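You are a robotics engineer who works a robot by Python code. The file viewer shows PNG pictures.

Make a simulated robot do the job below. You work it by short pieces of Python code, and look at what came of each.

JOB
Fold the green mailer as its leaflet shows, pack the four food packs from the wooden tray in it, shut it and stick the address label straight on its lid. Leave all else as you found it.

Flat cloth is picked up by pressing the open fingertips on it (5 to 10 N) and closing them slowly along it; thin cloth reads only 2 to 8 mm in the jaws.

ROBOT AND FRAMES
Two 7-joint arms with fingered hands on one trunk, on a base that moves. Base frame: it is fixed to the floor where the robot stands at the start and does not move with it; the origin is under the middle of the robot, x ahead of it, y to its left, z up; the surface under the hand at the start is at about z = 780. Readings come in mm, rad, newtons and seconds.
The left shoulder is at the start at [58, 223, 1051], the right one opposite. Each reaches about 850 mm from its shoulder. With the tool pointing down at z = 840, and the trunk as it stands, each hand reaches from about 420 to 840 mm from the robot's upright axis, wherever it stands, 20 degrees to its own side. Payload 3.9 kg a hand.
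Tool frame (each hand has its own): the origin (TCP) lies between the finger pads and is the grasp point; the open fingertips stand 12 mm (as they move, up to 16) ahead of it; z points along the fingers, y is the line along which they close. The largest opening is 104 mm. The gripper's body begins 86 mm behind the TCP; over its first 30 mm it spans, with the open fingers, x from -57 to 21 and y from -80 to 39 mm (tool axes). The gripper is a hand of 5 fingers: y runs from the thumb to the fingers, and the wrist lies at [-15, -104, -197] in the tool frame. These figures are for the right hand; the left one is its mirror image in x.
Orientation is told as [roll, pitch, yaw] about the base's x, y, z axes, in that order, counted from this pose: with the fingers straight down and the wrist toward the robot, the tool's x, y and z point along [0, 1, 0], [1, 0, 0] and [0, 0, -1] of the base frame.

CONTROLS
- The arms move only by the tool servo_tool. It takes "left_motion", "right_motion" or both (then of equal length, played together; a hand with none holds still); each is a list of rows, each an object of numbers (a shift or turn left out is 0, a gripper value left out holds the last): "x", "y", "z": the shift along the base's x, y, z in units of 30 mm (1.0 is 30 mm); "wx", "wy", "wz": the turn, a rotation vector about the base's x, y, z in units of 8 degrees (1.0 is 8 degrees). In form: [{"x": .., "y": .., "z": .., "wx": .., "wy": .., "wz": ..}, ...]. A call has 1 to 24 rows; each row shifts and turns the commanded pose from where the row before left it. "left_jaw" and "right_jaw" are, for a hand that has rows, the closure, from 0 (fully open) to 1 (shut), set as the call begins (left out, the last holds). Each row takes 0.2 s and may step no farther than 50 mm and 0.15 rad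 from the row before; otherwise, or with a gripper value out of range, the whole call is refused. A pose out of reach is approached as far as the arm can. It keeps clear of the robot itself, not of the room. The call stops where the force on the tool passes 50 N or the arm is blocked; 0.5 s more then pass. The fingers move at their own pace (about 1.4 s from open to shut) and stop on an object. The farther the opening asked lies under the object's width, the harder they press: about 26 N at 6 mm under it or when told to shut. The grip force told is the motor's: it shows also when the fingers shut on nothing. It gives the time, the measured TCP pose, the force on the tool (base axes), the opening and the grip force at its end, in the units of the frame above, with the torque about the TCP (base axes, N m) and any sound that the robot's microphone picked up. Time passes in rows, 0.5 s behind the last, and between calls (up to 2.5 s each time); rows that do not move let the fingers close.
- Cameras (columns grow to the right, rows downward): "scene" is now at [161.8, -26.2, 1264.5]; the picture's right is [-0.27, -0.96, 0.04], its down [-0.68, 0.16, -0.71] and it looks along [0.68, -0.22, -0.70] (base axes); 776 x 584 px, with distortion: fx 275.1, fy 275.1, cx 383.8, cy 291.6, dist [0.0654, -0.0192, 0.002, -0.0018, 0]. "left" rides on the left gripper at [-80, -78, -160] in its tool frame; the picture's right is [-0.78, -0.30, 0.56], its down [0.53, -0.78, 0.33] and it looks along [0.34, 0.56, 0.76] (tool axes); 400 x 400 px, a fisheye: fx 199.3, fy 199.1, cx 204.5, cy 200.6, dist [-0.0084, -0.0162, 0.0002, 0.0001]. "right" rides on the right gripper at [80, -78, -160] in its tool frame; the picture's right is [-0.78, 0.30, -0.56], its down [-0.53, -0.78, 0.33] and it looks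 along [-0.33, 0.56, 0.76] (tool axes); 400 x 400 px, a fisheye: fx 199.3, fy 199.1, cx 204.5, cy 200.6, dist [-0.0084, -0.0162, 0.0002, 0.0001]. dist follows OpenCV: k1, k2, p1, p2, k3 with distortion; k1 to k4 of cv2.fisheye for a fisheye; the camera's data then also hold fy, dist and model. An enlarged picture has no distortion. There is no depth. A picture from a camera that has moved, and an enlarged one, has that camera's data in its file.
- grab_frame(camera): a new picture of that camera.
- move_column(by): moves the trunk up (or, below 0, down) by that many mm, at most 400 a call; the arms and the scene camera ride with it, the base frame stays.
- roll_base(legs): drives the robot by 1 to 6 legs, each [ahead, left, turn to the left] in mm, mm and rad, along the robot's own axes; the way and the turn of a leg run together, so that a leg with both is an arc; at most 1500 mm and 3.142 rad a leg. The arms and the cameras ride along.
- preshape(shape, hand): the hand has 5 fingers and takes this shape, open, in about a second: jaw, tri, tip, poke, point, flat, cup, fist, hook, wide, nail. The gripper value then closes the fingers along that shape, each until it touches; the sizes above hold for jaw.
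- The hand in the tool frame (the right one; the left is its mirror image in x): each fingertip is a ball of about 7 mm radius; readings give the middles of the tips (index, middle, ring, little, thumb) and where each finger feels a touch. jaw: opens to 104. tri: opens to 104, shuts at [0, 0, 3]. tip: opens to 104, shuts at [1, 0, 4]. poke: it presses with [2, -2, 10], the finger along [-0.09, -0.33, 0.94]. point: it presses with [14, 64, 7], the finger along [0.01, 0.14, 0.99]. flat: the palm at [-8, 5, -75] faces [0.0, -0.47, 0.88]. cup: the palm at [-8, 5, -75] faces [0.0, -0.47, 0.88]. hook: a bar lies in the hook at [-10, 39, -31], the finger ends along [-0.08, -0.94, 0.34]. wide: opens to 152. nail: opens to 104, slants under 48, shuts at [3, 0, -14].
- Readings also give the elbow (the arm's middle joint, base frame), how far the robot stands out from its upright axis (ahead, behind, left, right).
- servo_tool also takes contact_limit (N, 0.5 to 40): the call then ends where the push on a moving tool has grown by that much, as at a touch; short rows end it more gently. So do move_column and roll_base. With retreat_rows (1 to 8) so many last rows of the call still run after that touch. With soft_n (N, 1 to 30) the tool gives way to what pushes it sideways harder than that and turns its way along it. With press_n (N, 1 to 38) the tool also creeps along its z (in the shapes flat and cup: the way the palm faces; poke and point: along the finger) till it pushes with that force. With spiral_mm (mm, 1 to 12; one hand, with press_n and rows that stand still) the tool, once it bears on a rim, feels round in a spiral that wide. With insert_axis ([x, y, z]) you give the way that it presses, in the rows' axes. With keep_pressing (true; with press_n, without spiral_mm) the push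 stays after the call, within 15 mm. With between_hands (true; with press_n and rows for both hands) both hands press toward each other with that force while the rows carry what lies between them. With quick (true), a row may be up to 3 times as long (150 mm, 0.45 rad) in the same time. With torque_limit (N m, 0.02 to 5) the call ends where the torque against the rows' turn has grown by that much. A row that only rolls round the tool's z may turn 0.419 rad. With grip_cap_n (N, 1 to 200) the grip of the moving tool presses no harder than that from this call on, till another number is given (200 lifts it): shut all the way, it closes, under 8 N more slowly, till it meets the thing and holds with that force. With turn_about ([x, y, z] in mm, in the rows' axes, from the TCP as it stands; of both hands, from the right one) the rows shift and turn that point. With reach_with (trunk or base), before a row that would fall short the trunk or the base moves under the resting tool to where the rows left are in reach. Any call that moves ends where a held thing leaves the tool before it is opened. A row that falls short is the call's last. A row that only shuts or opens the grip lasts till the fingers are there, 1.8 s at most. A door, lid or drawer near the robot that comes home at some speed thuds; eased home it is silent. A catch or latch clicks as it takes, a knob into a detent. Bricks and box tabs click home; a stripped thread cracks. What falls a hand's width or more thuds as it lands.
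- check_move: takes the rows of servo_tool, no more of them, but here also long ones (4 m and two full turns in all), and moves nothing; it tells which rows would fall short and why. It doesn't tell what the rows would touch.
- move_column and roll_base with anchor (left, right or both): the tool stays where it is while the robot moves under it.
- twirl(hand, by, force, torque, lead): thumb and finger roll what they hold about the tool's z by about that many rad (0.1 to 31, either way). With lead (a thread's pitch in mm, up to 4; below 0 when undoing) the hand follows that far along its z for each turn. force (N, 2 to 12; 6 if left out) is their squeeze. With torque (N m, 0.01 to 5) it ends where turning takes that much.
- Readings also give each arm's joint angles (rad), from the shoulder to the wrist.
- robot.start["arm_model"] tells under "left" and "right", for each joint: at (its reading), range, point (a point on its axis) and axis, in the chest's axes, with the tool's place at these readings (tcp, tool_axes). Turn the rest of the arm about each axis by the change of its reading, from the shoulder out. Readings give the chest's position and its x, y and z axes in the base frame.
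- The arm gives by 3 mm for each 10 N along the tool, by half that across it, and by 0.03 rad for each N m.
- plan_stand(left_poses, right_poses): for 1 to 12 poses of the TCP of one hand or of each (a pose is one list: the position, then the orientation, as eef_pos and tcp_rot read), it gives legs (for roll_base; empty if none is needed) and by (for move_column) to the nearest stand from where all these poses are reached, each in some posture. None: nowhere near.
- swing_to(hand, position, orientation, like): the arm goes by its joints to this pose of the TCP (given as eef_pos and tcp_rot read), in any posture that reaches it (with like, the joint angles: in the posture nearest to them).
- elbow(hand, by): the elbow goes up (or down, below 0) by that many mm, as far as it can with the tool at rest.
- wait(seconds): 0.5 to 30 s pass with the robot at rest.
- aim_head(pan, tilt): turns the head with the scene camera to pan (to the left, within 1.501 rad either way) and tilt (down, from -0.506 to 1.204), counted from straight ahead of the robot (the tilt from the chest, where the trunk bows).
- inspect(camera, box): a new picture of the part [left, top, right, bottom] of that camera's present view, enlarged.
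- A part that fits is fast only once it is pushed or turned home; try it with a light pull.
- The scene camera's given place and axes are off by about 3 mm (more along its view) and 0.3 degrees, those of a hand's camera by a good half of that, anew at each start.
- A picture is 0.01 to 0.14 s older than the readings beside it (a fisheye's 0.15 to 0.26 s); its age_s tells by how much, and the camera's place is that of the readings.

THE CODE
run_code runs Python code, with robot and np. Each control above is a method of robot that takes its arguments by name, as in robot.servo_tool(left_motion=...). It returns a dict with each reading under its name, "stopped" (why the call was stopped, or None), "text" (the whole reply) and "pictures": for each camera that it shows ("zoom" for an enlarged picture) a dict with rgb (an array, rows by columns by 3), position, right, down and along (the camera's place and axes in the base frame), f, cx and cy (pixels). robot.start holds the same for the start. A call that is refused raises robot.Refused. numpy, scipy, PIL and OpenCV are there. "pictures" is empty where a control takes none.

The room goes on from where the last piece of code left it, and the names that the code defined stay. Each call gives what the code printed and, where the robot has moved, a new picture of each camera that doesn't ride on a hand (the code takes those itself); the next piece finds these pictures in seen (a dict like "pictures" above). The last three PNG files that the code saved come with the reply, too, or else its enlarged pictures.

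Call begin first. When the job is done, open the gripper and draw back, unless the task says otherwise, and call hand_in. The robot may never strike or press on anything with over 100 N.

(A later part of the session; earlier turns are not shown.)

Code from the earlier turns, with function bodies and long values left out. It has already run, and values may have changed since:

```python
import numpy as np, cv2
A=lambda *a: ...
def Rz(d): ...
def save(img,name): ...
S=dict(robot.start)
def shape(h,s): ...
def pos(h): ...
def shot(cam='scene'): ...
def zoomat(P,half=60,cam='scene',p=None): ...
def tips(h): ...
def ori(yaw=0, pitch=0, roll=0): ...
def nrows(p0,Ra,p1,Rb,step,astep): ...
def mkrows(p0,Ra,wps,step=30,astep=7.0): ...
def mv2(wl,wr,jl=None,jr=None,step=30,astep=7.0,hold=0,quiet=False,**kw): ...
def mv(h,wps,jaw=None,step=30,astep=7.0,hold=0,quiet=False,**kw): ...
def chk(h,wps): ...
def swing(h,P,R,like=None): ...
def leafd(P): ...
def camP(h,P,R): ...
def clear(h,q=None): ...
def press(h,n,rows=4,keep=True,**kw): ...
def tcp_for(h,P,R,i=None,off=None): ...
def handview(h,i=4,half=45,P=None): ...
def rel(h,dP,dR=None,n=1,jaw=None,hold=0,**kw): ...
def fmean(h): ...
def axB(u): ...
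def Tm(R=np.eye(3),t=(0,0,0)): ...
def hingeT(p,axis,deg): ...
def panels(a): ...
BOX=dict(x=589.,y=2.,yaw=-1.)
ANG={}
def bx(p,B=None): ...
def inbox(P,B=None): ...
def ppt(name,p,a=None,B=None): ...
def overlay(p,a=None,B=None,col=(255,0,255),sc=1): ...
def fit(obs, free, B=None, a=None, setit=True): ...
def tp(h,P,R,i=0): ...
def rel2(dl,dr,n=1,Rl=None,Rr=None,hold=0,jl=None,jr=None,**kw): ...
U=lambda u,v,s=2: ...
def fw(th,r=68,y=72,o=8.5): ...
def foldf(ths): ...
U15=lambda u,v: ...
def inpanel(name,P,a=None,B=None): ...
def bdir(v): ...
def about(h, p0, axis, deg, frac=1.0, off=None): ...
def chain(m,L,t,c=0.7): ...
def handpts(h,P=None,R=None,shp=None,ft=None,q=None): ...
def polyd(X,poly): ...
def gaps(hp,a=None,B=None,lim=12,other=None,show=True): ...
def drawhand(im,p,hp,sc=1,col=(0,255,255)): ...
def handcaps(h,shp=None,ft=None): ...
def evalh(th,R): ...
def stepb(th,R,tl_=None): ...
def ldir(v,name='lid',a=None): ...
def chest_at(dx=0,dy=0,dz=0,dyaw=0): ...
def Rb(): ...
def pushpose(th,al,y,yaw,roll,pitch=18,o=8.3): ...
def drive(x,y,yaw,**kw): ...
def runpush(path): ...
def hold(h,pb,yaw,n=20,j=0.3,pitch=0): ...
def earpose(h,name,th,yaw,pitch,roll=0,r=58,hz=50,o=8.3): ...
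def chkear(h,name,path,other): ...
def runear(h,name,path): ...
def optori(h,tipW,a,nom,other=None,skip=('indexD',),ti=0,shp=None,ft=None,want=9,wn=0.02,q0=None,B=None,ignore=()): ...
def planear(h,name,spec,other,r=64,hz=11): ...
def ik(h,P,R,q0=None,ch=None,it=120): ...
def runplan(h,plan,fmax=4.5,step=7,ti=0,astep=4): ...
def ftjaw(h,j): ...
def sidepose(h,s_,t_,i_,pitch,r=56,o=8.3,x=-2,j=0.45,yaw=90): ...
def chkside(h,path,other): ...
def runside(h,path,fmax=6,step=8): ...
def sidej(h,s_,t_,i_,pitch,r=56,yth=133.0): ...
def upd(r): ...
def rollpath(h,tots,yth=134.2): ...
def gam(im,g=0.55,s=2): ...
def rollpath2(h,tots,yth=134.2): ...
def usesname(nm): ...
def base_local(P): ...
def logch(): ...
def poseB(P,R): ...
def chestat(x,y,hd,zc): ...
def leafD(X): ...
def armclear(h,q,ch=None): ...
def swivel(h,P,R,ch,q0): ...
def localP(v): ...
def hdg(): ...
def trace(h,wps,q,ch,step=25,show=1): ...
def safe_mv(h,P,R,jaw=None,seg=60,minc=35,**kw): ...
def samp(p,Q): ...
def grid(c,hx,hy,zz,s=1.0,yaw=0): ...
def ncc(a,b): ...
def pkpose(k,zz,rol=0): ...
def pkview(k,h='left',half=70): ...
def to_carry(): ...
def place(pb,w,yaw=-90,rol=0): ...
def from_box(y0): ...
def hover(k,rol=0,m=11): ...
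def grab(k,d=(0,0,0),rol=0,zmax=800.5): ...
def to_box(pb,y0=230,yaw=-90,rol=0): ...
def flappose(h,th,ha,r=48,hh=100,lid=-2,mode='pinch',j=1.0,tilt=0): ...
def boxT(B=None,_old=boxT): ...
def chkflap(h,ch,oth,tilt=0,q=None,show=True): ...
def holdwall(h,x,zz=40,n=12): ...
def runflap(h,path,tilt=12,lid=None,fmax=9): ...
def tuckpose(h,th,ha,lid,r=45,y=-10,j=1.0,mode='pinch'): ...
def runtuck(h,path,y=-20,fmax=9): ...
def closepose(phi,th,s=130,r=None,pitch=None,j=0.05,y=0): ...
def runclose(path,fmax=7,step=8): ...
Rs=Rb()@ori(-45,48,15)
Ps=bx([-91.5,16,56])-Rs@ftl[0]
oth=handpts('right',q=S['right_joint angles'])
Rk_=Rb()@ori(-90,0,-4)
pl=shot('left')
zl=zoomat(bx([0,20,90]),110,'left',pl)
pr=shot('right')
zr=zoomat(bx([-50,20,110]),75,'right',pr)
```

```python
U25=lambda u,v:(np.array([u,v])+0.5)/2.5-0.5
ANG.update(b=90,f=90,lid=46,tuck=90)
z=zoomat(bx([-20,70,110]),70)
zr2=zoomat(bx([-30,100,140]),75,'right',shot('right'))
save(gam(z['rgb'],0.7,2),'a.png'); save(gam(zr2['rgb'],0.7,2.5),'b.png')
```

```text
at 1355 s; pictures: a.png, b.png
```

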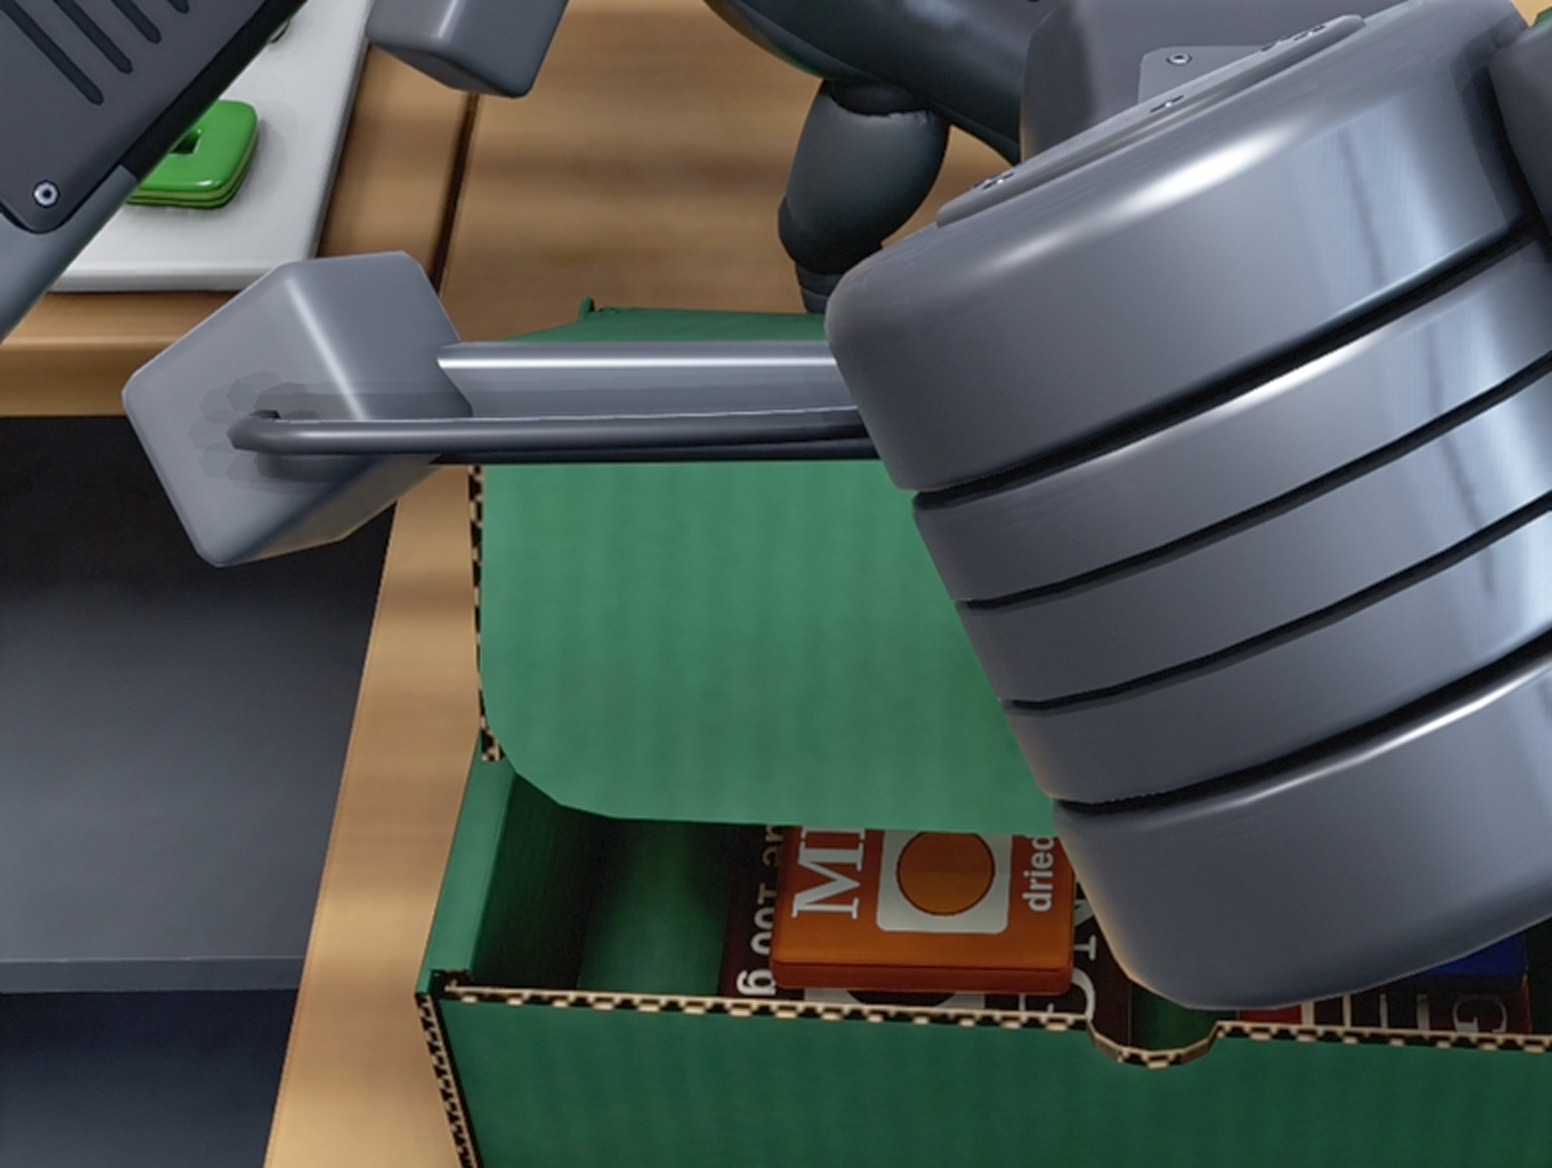

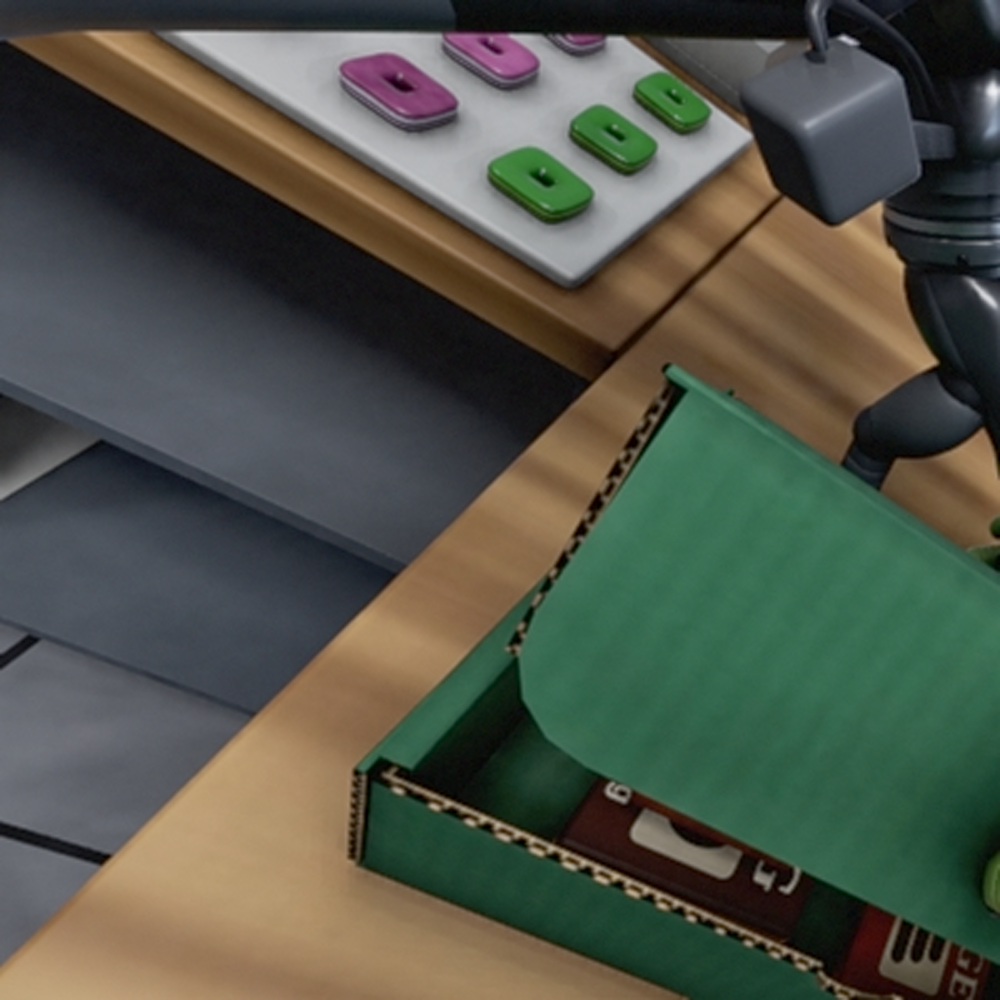

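```python
obs=[(z,'f',(-158.5,121.5),U(441,993)),(z,'f',(-158.5,11),U(1090,1022)),(z,'f',(-158.5,-11),U(1217,1028)),(z,'tuck',(386.5,88,-1),U(612,817)),(z,'dL',(283,182.5),U(490,757)),(z,'b',(158.5,121.5),U(588,300)),
 (zr2,'f',(-158.5,121.5),U25(381,775)),(zr2,'f',(-80,121.5,-1),U25(362,866)),(zr2,'lid',(313,113),U25(669,369)),(zr2,'dL',(283,182.5),U25(513,651)),(zr2,'tuck',(386.5,88,-1),U25(588,768)),(zr,'f',(-158.5,-121.5),U25(970,741)),(zr,'f',(-80,-121.5,-1),U25(812,760))]
fit(obs,['x','y','yaw','lid','tuck','f','b','dL'],setit=False)
B_,a_=fit(obs,['x','y','yaw','lid','tuck','f','dL'])
print('thumb',inpanel('tuck',tips('right')[4]).round(1),'fingers',inpanel('lid',tips('right')[0]).round(1),inbox(tips('left')[0]).round(1))
for th in(100,104,108,112):
    a=dict(ANG,tuck=th); rr=np.linalg.norm((ppt('tuck',(386.5,0,-1.3),a)-ppt('lid',(158.5,0),a))); print(th,rr.round(1),end='; ')
print('gap',np.linalg.norm(ppt('f',(-158.5,20,1.3))-ppt('lid',(158.5,20))))
```

```text
{'x': np.float64(459.3), 'y': np.float64(127.9), 'yaw': np.float64(-3.7), 'lid': np.float64(44.3), 'tuck': np.float64(95.8), 'f': np.float64(87.4), 'b': np.float64(91.8), 'dL': np.float64(90.2)} res [ 2.  -1.6  1.2 -3.1  2.7 -3.4  0.7 -3.1  2.4 -2.2  6.3  0.2 -7.5  4.7 -1.   1.8 -3.   0.7 -4.2  1.5 -5.8 -1.  -0.2  2.6 -2.8 -3.3]
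{'x': np.float64(458.3), 'y': np.float64(128.2), 'yaw': np.float64(-3.6), 'lid': np.float64(46.6), 'tuck': np.float64(95.2), 'f': np.float64(88.2), 'dL': np.float64(90.0)} res [ 1.9 -1.2  1.2 -3.2  2.7 -3.7  1.2 -2.7  2.4 -2.9  6.1 -2.1 -7.7  4.9 -2.5  3.5 -3.1  1.4 -3.8  0.6 -5.7 -1.1 -0.1  2.1 -3.  -2.2]
thumb [362.9   0.8 -11.5] fingers [278.1   6.4  -8.2] [84.3  2.5 33.8]
100 160.4; 104 155.5; 108 150.5; 112 145.4; gap 161.1278156824784
at 1355 s; pictures: none, as the robot has not moved
```

```python
ANG.update(b=90,f=89)
ok,a=runclose([dict(phi=48,th=94,s=121,r=50),dict(phi=50,th=102,s=121,r=50),dict(phi=53,th=108,s=120,r=50),dict(phi=58,th=109,s=120,r=48)],fmax=8,step=5)
print(fmean('left').round(1),S['left_touch'])
pr=shot('right'); zr=zoomat(bx([-60,30,100]),70,'right',pr); save(overlay(dict(zr,rgb=gam(zr['rgb'],0.7,1)),a,sc=2.5),'a.png')
z=zoomat(bx([-40,60,90]),70); save(overlay(dict(z,rgb=gam(z['rgb'],0.7,1)),a,sc=1.5),'b.png')
```

```text
(48, 94) err 0.9 F [-1.2  0.2  1.8] w 56.3 [4] [ 2.11  0.26 -2.    2.18  0.9  -1.46  2.1 ]
(50, 102) err 1.0 F [-2.3  0.2  1.8] w 52.9 [4] [ 2.06  0.22 -2.04  2.23  0.73 -1.58  2.2 ]
(53, 108) err 0.4 F [-2.2  0.   2. ] w 50.3 [4] [ 2.04  0.15 -2.12  2.26  0.6  -1.68  2.32]
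(58, 109) err 1.2 F [-1.9  0.   2.1] w 48.6 [0, 4] [ 2.    0.1  -2.17  2.27  0.52 -1.78  2.38]
[1.5 0.7 0.1] [[-16.5, 40.8, -35.9], None, None, None, None]
at 1361 s; pictures: scene, a.png, b.png
```

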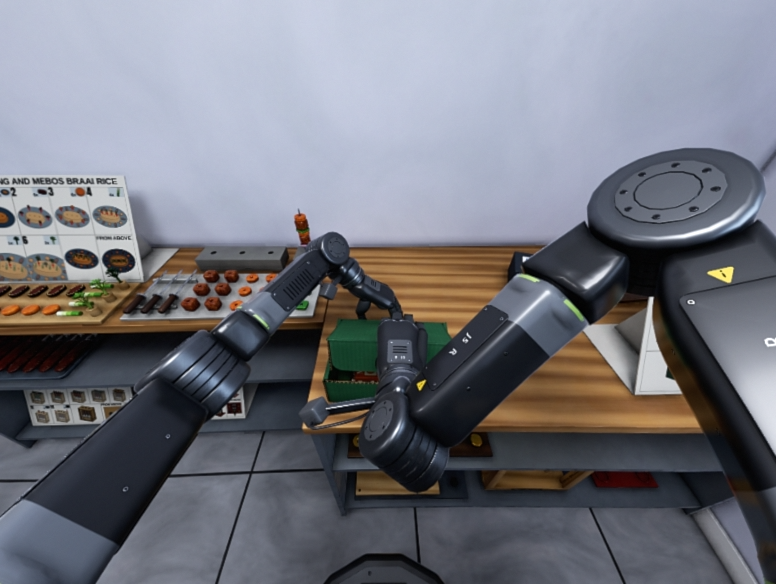

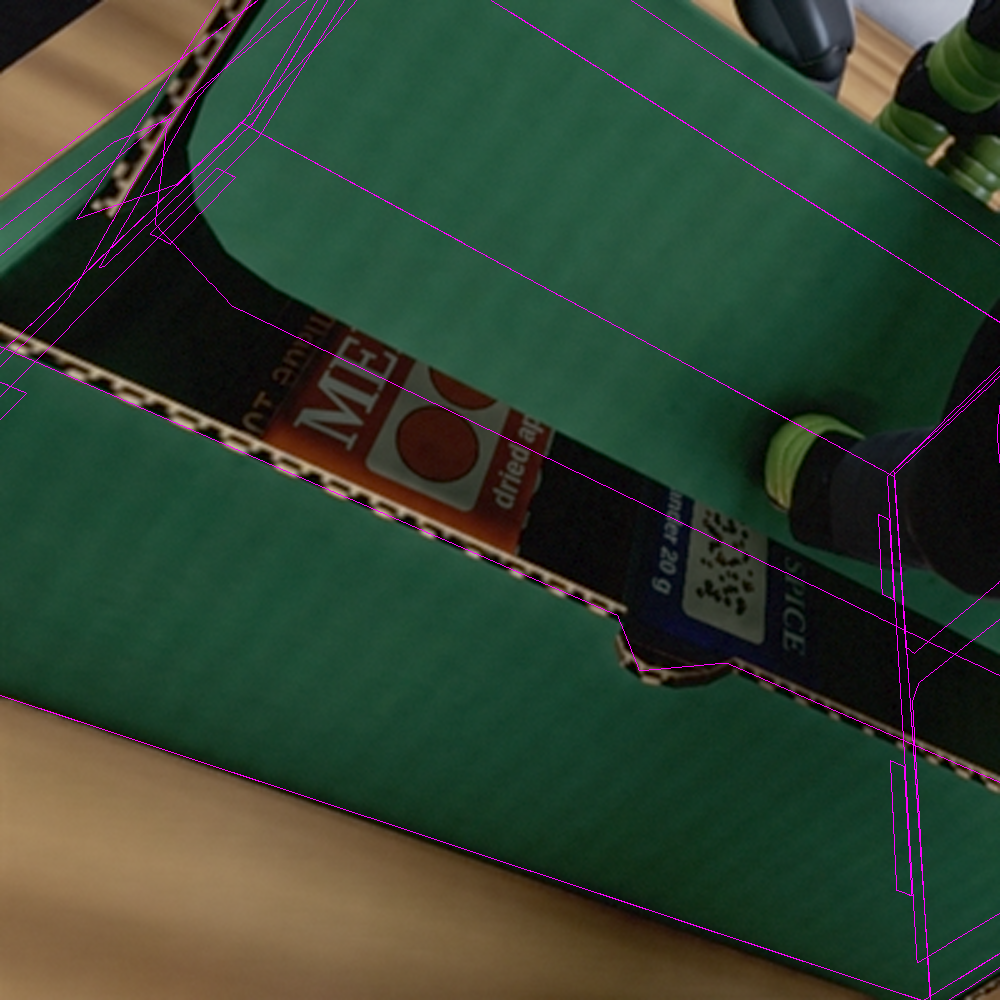

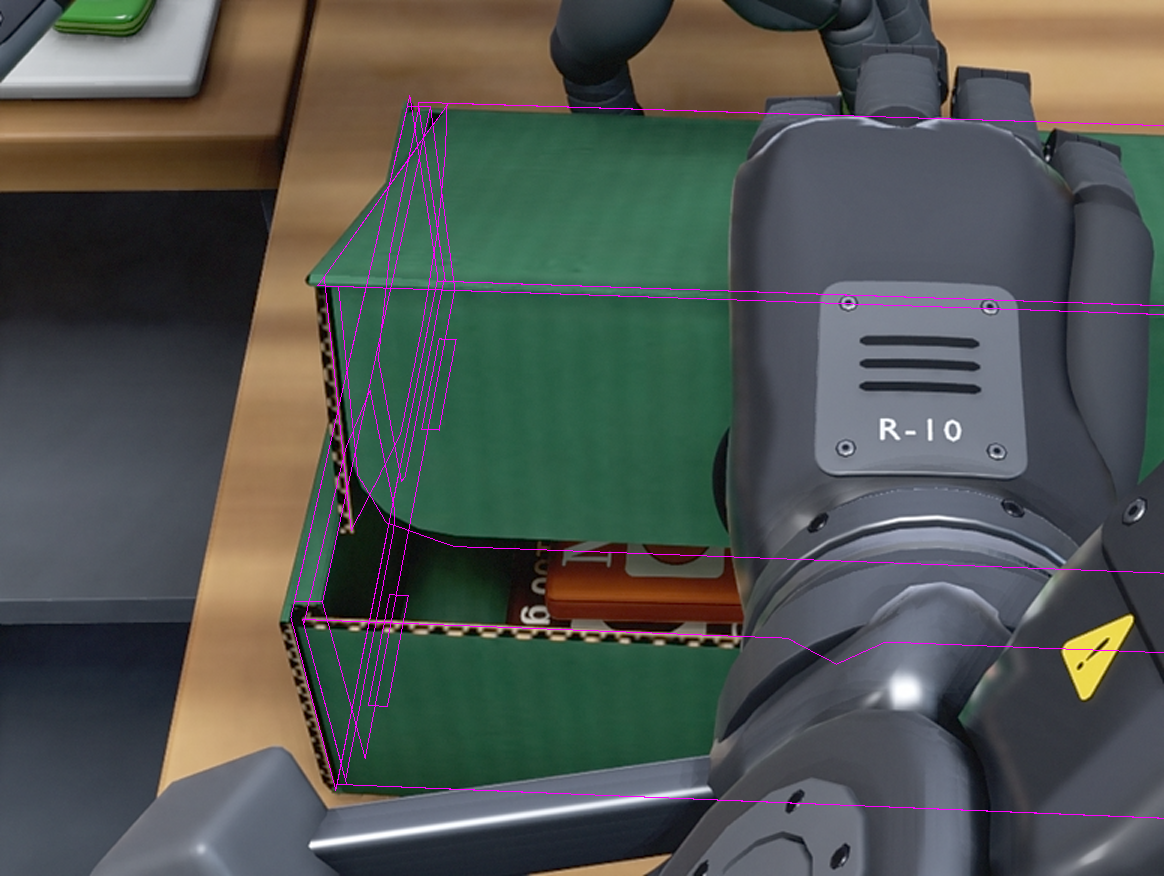

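```python
path=[dict(phi=63,th=106,s=119,r=44),dict(phi=68,th=103,s=118,r=38),dict(phi=72,th=99,s=117,r=31)]
for c in path:
    P,R,a,ft,j,pit=closepose(**c); print(round(j,2),round(pit),gaps(handpts('right',P,R,'jaw',ft),a,lim=8))
ok,a=runclose(path,fmax=8,step=5)
print(fmean('left').round(1),S['left_touch'])
pr=shot('right'); zr=zoomat(bx([-70,20,90]),75,'right',pr); save(gam(zr['rgb'],0.7,2.5),'a.png')
z=zoomat(bx([-40,0,90]),90); save(gam(z['rgb'],0.7,1.5),'b.png')
```

```text
0.55 33 middleD-lid:0.2, thumbD-tuck:0.3, indexD-lid:0.4, ringD-lid:3.0
0.57 31 middleD-lid:0.2, thumbD-tuck:0.3, indexD-lid:0.4, ringD-lid:3.3
0.59 27 middleD-lid:0.1, thumbD-tuck:0.3, indexD-lid:0.5, ringD-lid:3.6
(63, 106) err 1.2 F [-0.6 -0.1  1.8] w 45.9 [0, 1, 2, 4] [ 1.97  0.08 -2.18  2.26  0.52 -1.81  2.4 ]
(68, 103) err 2.6 F [-1.9  0.8  2.2] w 45.2 [0, 1, 2, 4] [ 1.96  0.1  -2.18  2.27  0.52 -1.78  2.39]
(72, 99) err 1.4 F [-1.2 -2.   2.2] w 41.9 [0, 1, 2, 4] [ 1.95  0.11 -2.15  2.26  0.57 -1.73  2.36]
[1.7 0.1 0.1] [[-17.3, 40.5, -36.0], None, None, None, None]
at 1366 s; pictures: scene, a.png, b.png
```

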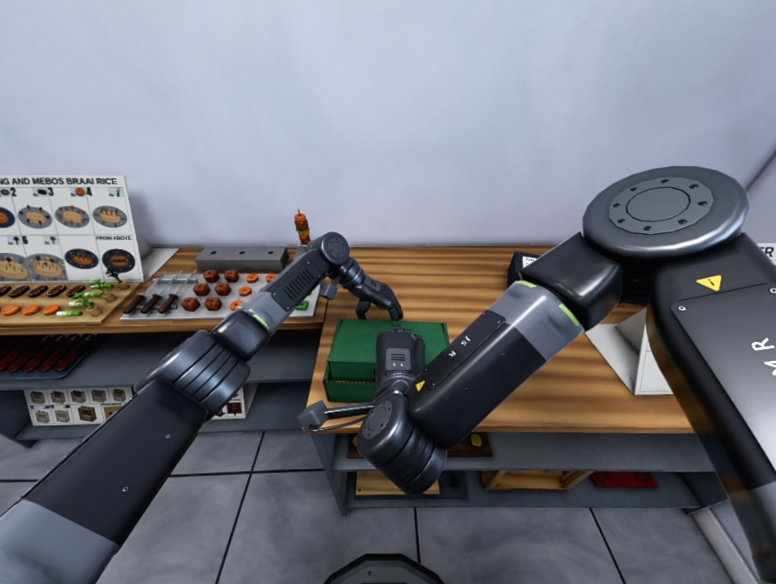

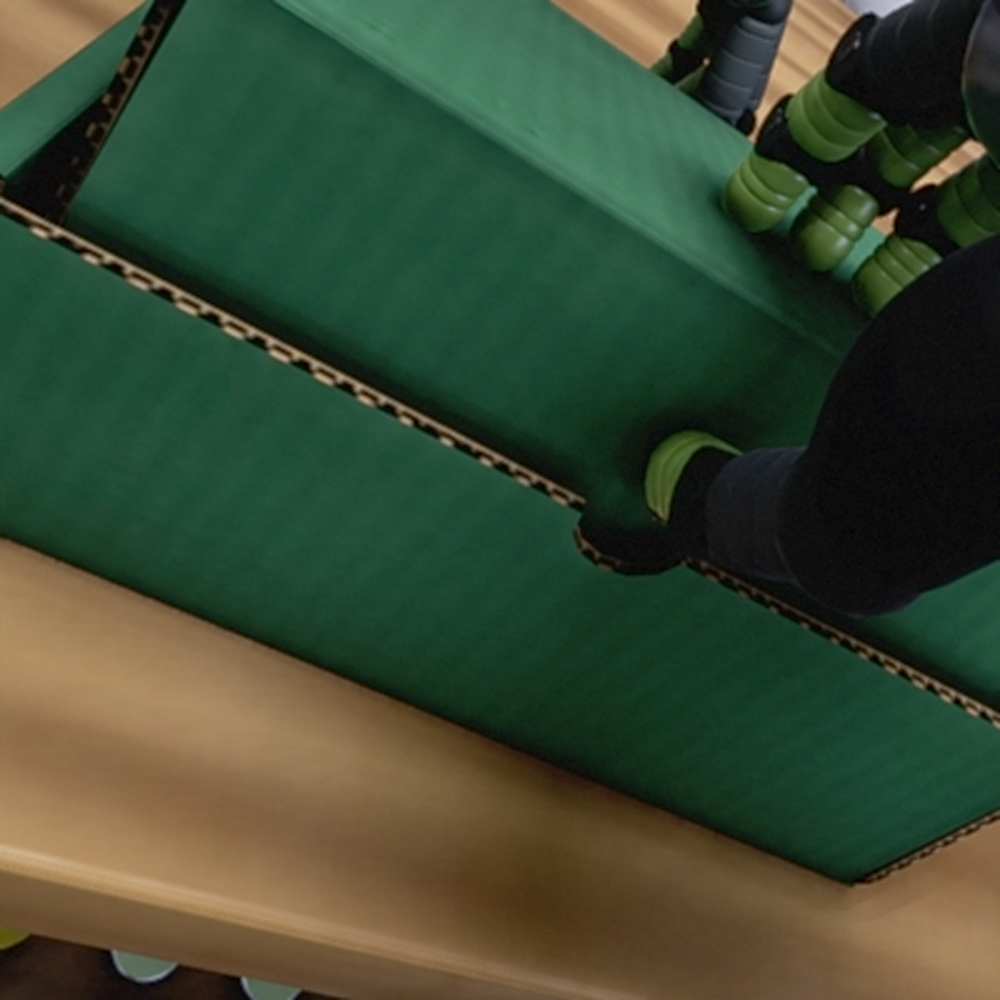

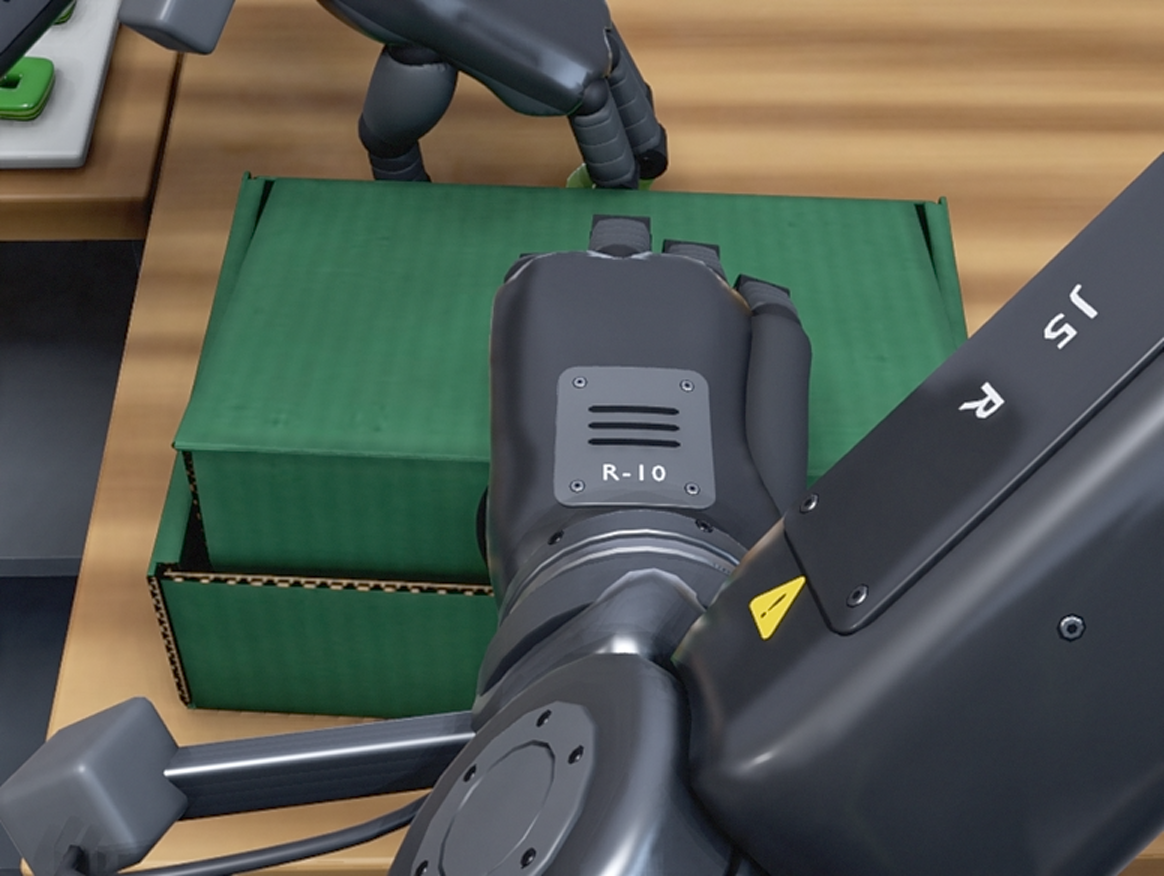

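```python
path=[dict(phi=73,th=92,s=117,pitch=18,j=0.53),dict(phi=74,th=90,s=117,pitch=6,j=0.48),dict(phi=79,th=90,s=118,pitch=-2,j=0.48),dict(phi=84,th=90,s=119,pitch=-5,j=0.48),dict(phi=88,th=90,s=120,pitch=-5,j=0.48)]
ok,a=runclose(path,fmax=8,step=5)
print(fmean('left').round(1),S['left_touch'],inbox(tips('right')[1]).round(1))
pr=shot('right'); zr=zoomat(bx([-50,40,80]),75,'right',pr); save(gam(zr['rgb'],0.7,2.5),'a.png')
z=zoomat(bx([-20,0,80]),90); save(gam(z['rgb'],0.7,1.5),'b.png')
```

```text
(73, 92) err 2.1 F [ 0.7 -0.1  2. ] w 48.9 [1] [ 2.    0.19 -2.06  2.24  0.74 -1.59  2.24]
(74, 90) err 1.8 F [1.2 0.4 1.7] w 55.2 [1] [ 2.01  0.27 -1.98  2.17  0.97 -1.43  2.06]
(79, 90) err 2.2 F [0.2 0.  1.3] w 54.7 [1] [ 2.    0.31 -1.94  2.11  1.1  -1.36  1.94]
(84, 90) err 1.7 F [-0.2 -0.7  1.5] w 54.7 [1] [ 1.98  0.32 -1.93  2.08  1.14 -1.34  1.9 ]
(88, 90) err 2.2 F [0.1 0.2 0.7] w 54.9 [] [ 1.96  0.3  -1.96  2.09  1.12 -1.34  1.93]
[ 0.3 -0.  -0.1] None [-41.5 -12.9  91.4]
at 1375 s; pictures: scene, a.png, b.png
```

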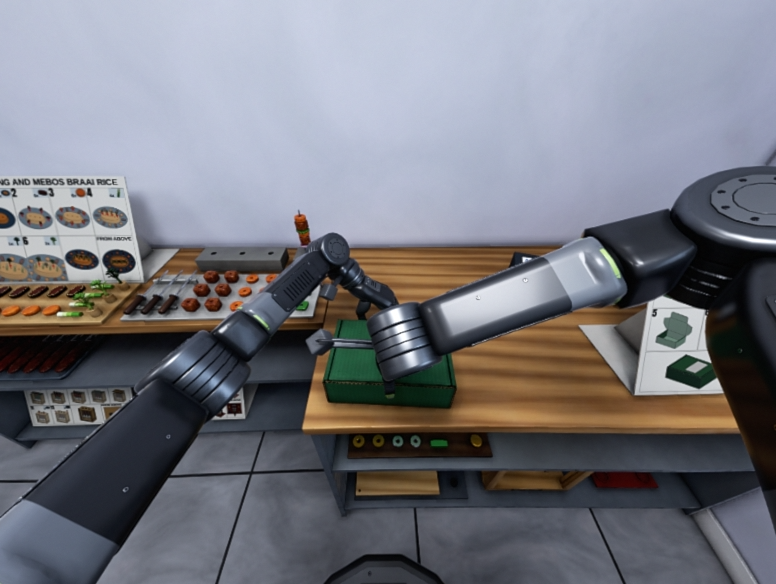

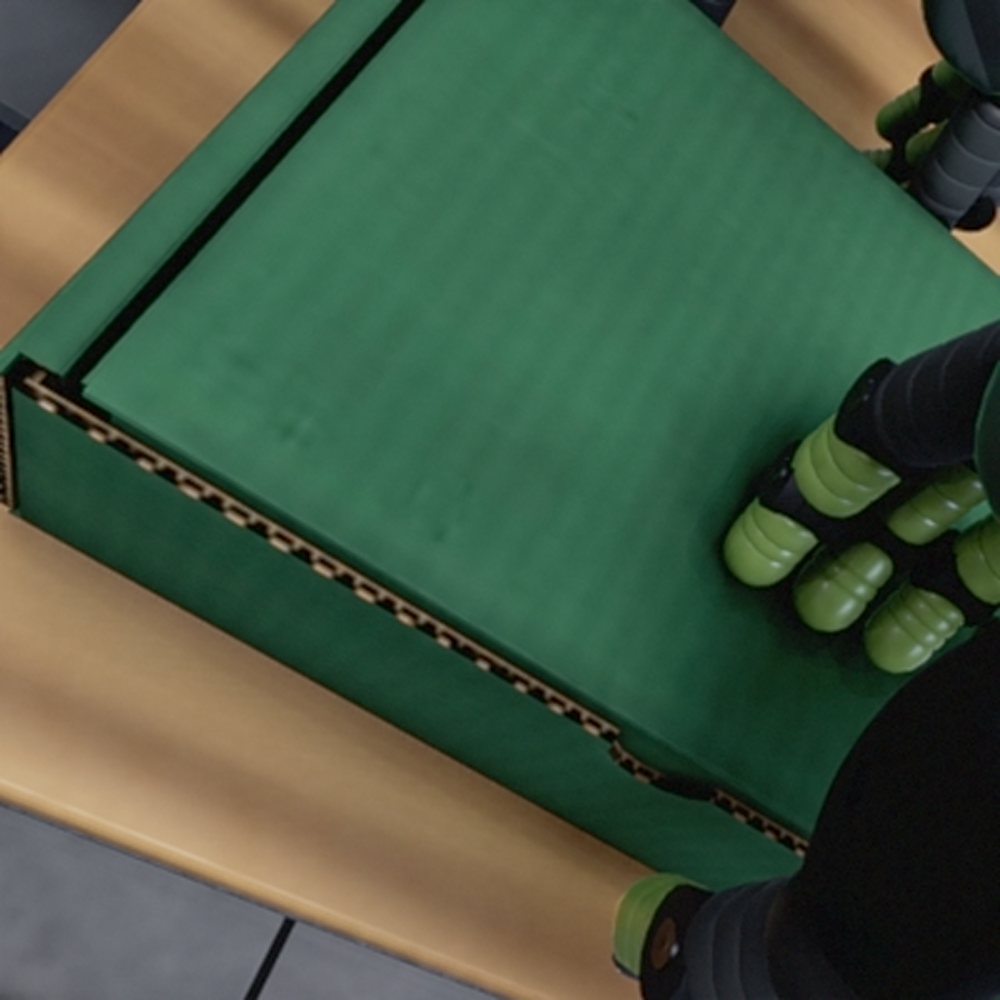

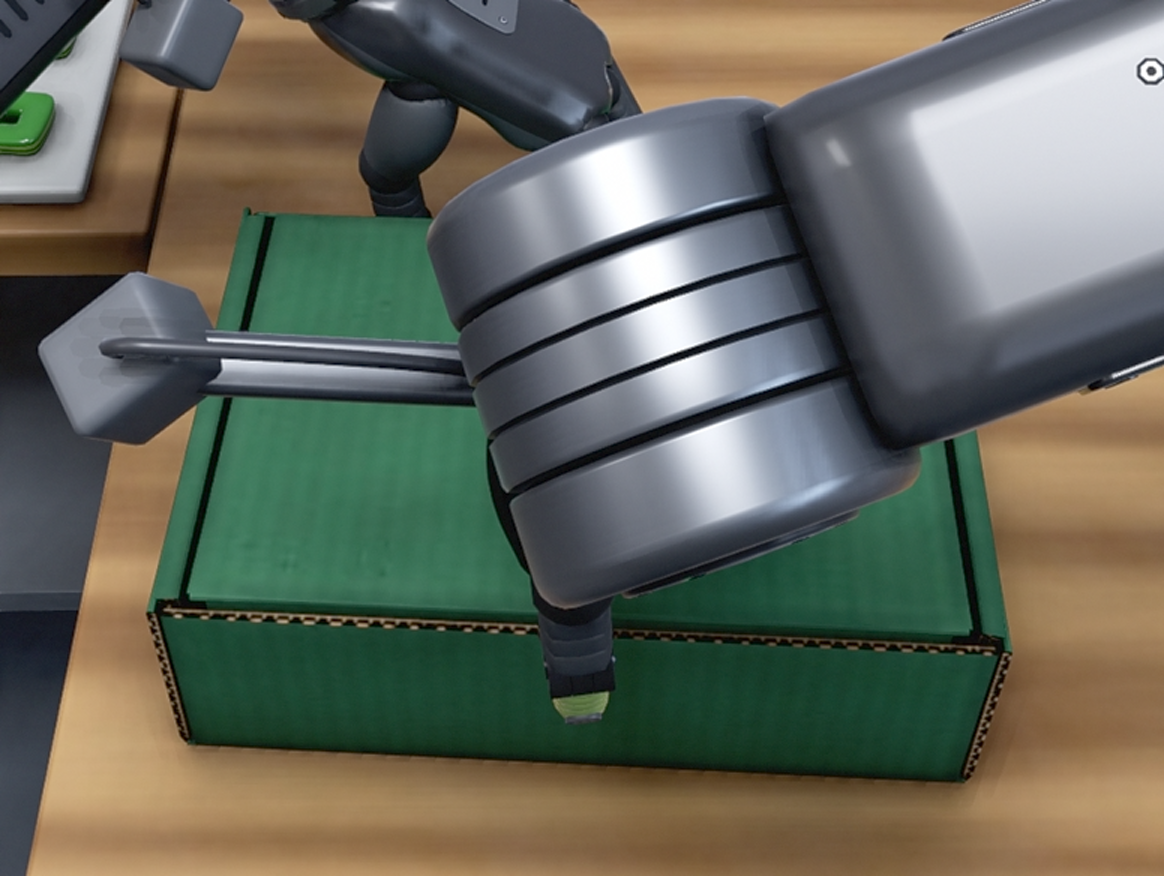

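```python
rel('right',A(0,0,-12),n=8,contact_limit=3); print(inbox(tips('right')[1]).round(1),fmean('right').round(1),S['right_touch'])
press('right',6,rows=5,keep=False,insert_axis=[0,0,-1]); print(inbox(tips('right')[1]).round(1),S['right_touch'])
rel('right',A(0,0,30),n=4)
mv('right',[(pos('right')+A(-60,-200,110),Rb()@ori(30,5,0))],step=30,quiet=True)
rel('left',Rb()@A(12,0,0),n=2); mv('left',[(pos('left')+A(0,0,90),None)],step=15,contact_limit=4,quiet=True)
mv('left',[(bx([40,260,150]),Rb()@ori(-85,5,0)),(A(340,450,980),Rb()@ori(-55,5,0))],step=30)
upd(robot.wait(seconds=5))
ANG.update(lid=90,tuck=88,dL=90,dR=89)
z=zoomat(bx([0,0,60]),90); save(overlay(dict(z,rgb=gam(z['rgb'],0.75,1)),sc=1.0),'b.png'); save(gam(z['rgb'],0.75,2),'a.png')
```

```text
STOPPED stopped in row 8 (right hand): the force on the tool changed by as much as was asked; the commanded pose now lies on the row's line, as far along as the tool got
[-40.6 -11.8  85.7] [-0.  -0.3  0.9] [[8.7, 35.3, 11.9], None, None, None, None]
right pos [384.8 132.5 873.1] ypr [-3.6 -4.5  0.1] F [-1.3 -1.3  7.5] w 54.5 ff 0.0 jaw q [ 1.94  0.3  -1.96  2.09  1.09 -1.34  1.94] elb [ 307. -156. 1195.]
[-40.  -12.   85.7] [[8.5, 35.4, 12.3], None, None, None, None]
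left pos [339.4 449.1 979.4] ypr [-58.6   5.2   0.4] F [ 0.3  0.2 -0.4] w 41.8 ff 0.1 jaw q [ 0.53  1.69 -0.32  2.14  2.1  -0.97 -0.58] elb [  23.  702. 1152.]
at 1397 s; pictures: scene, b.png, a.png
```

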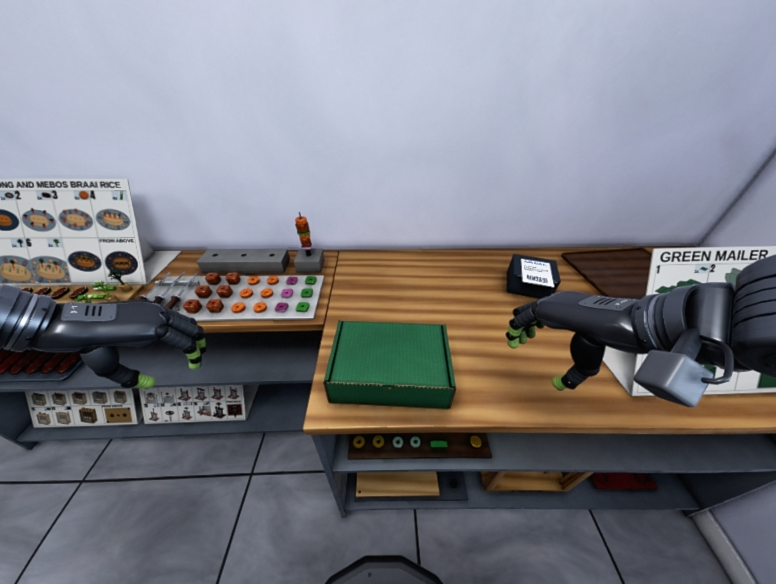

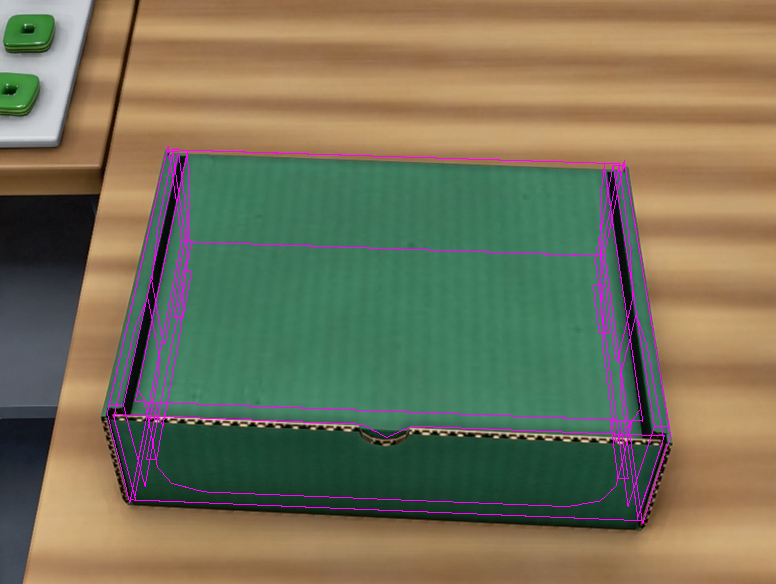

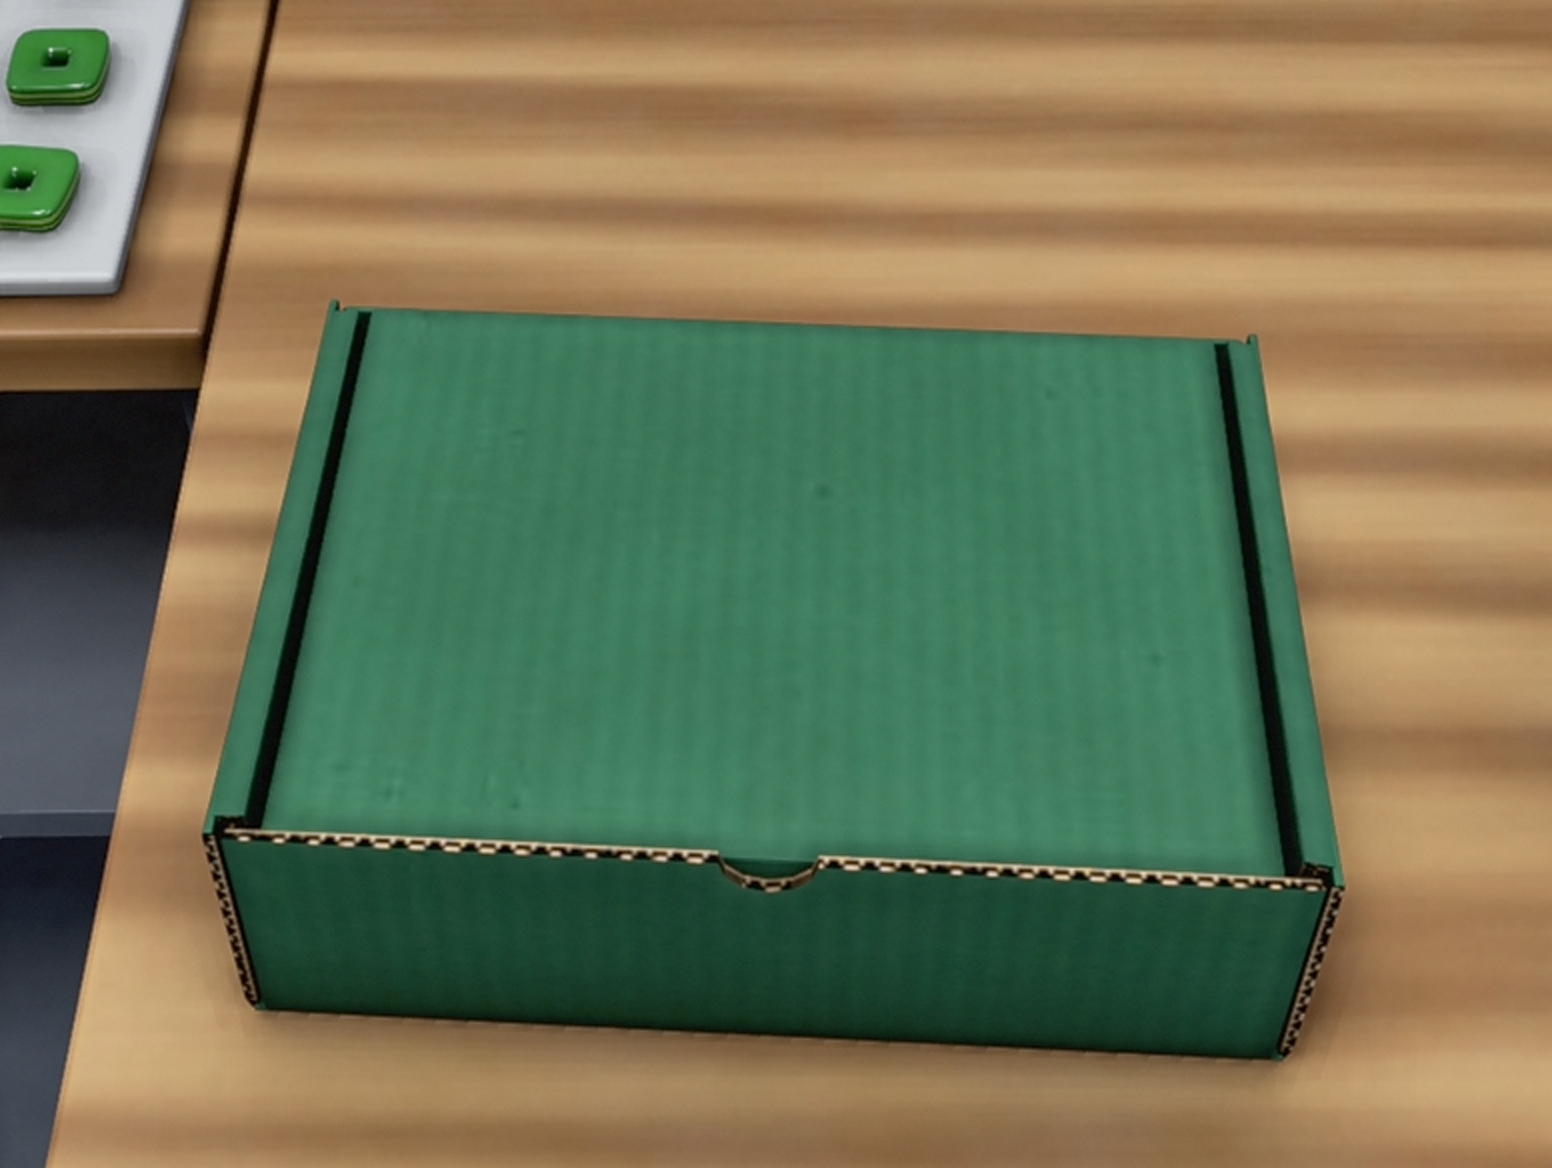

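```python
BOX.update(x=455.5,y=129.3,yaw=-3.6); ANG.update(lid=91.5)
mv('right',[(localP([300,-300,1130]),Rz(hdg())@ori(50,5))],step=30,quiet=True); mv('left',[(localP([300,330,1000]),Rz(hdg())@ori(-50,5))],step=30,quiet=True)
zA=zoomat(A(760,-305,850),42)
drive(-40,-180,-12); upd(robot.aim_head(pan=0,tilt=0.55))
zB=zoomat(A(760,-305,850),40); zL=zoomat(A(440,-640,850),75)
save(np.hstack([gam(zA['rgb'],0.6,1),gam(zB['rgb'],0.6,1)]),'a.png'); save(gam(zL['rgb'],0.9,1.5),'b.png')
```

```text
base None [ -39.7 -178.8    0. ] -11.6
at 1406 s; pictures: scene, a.png, b.png
```

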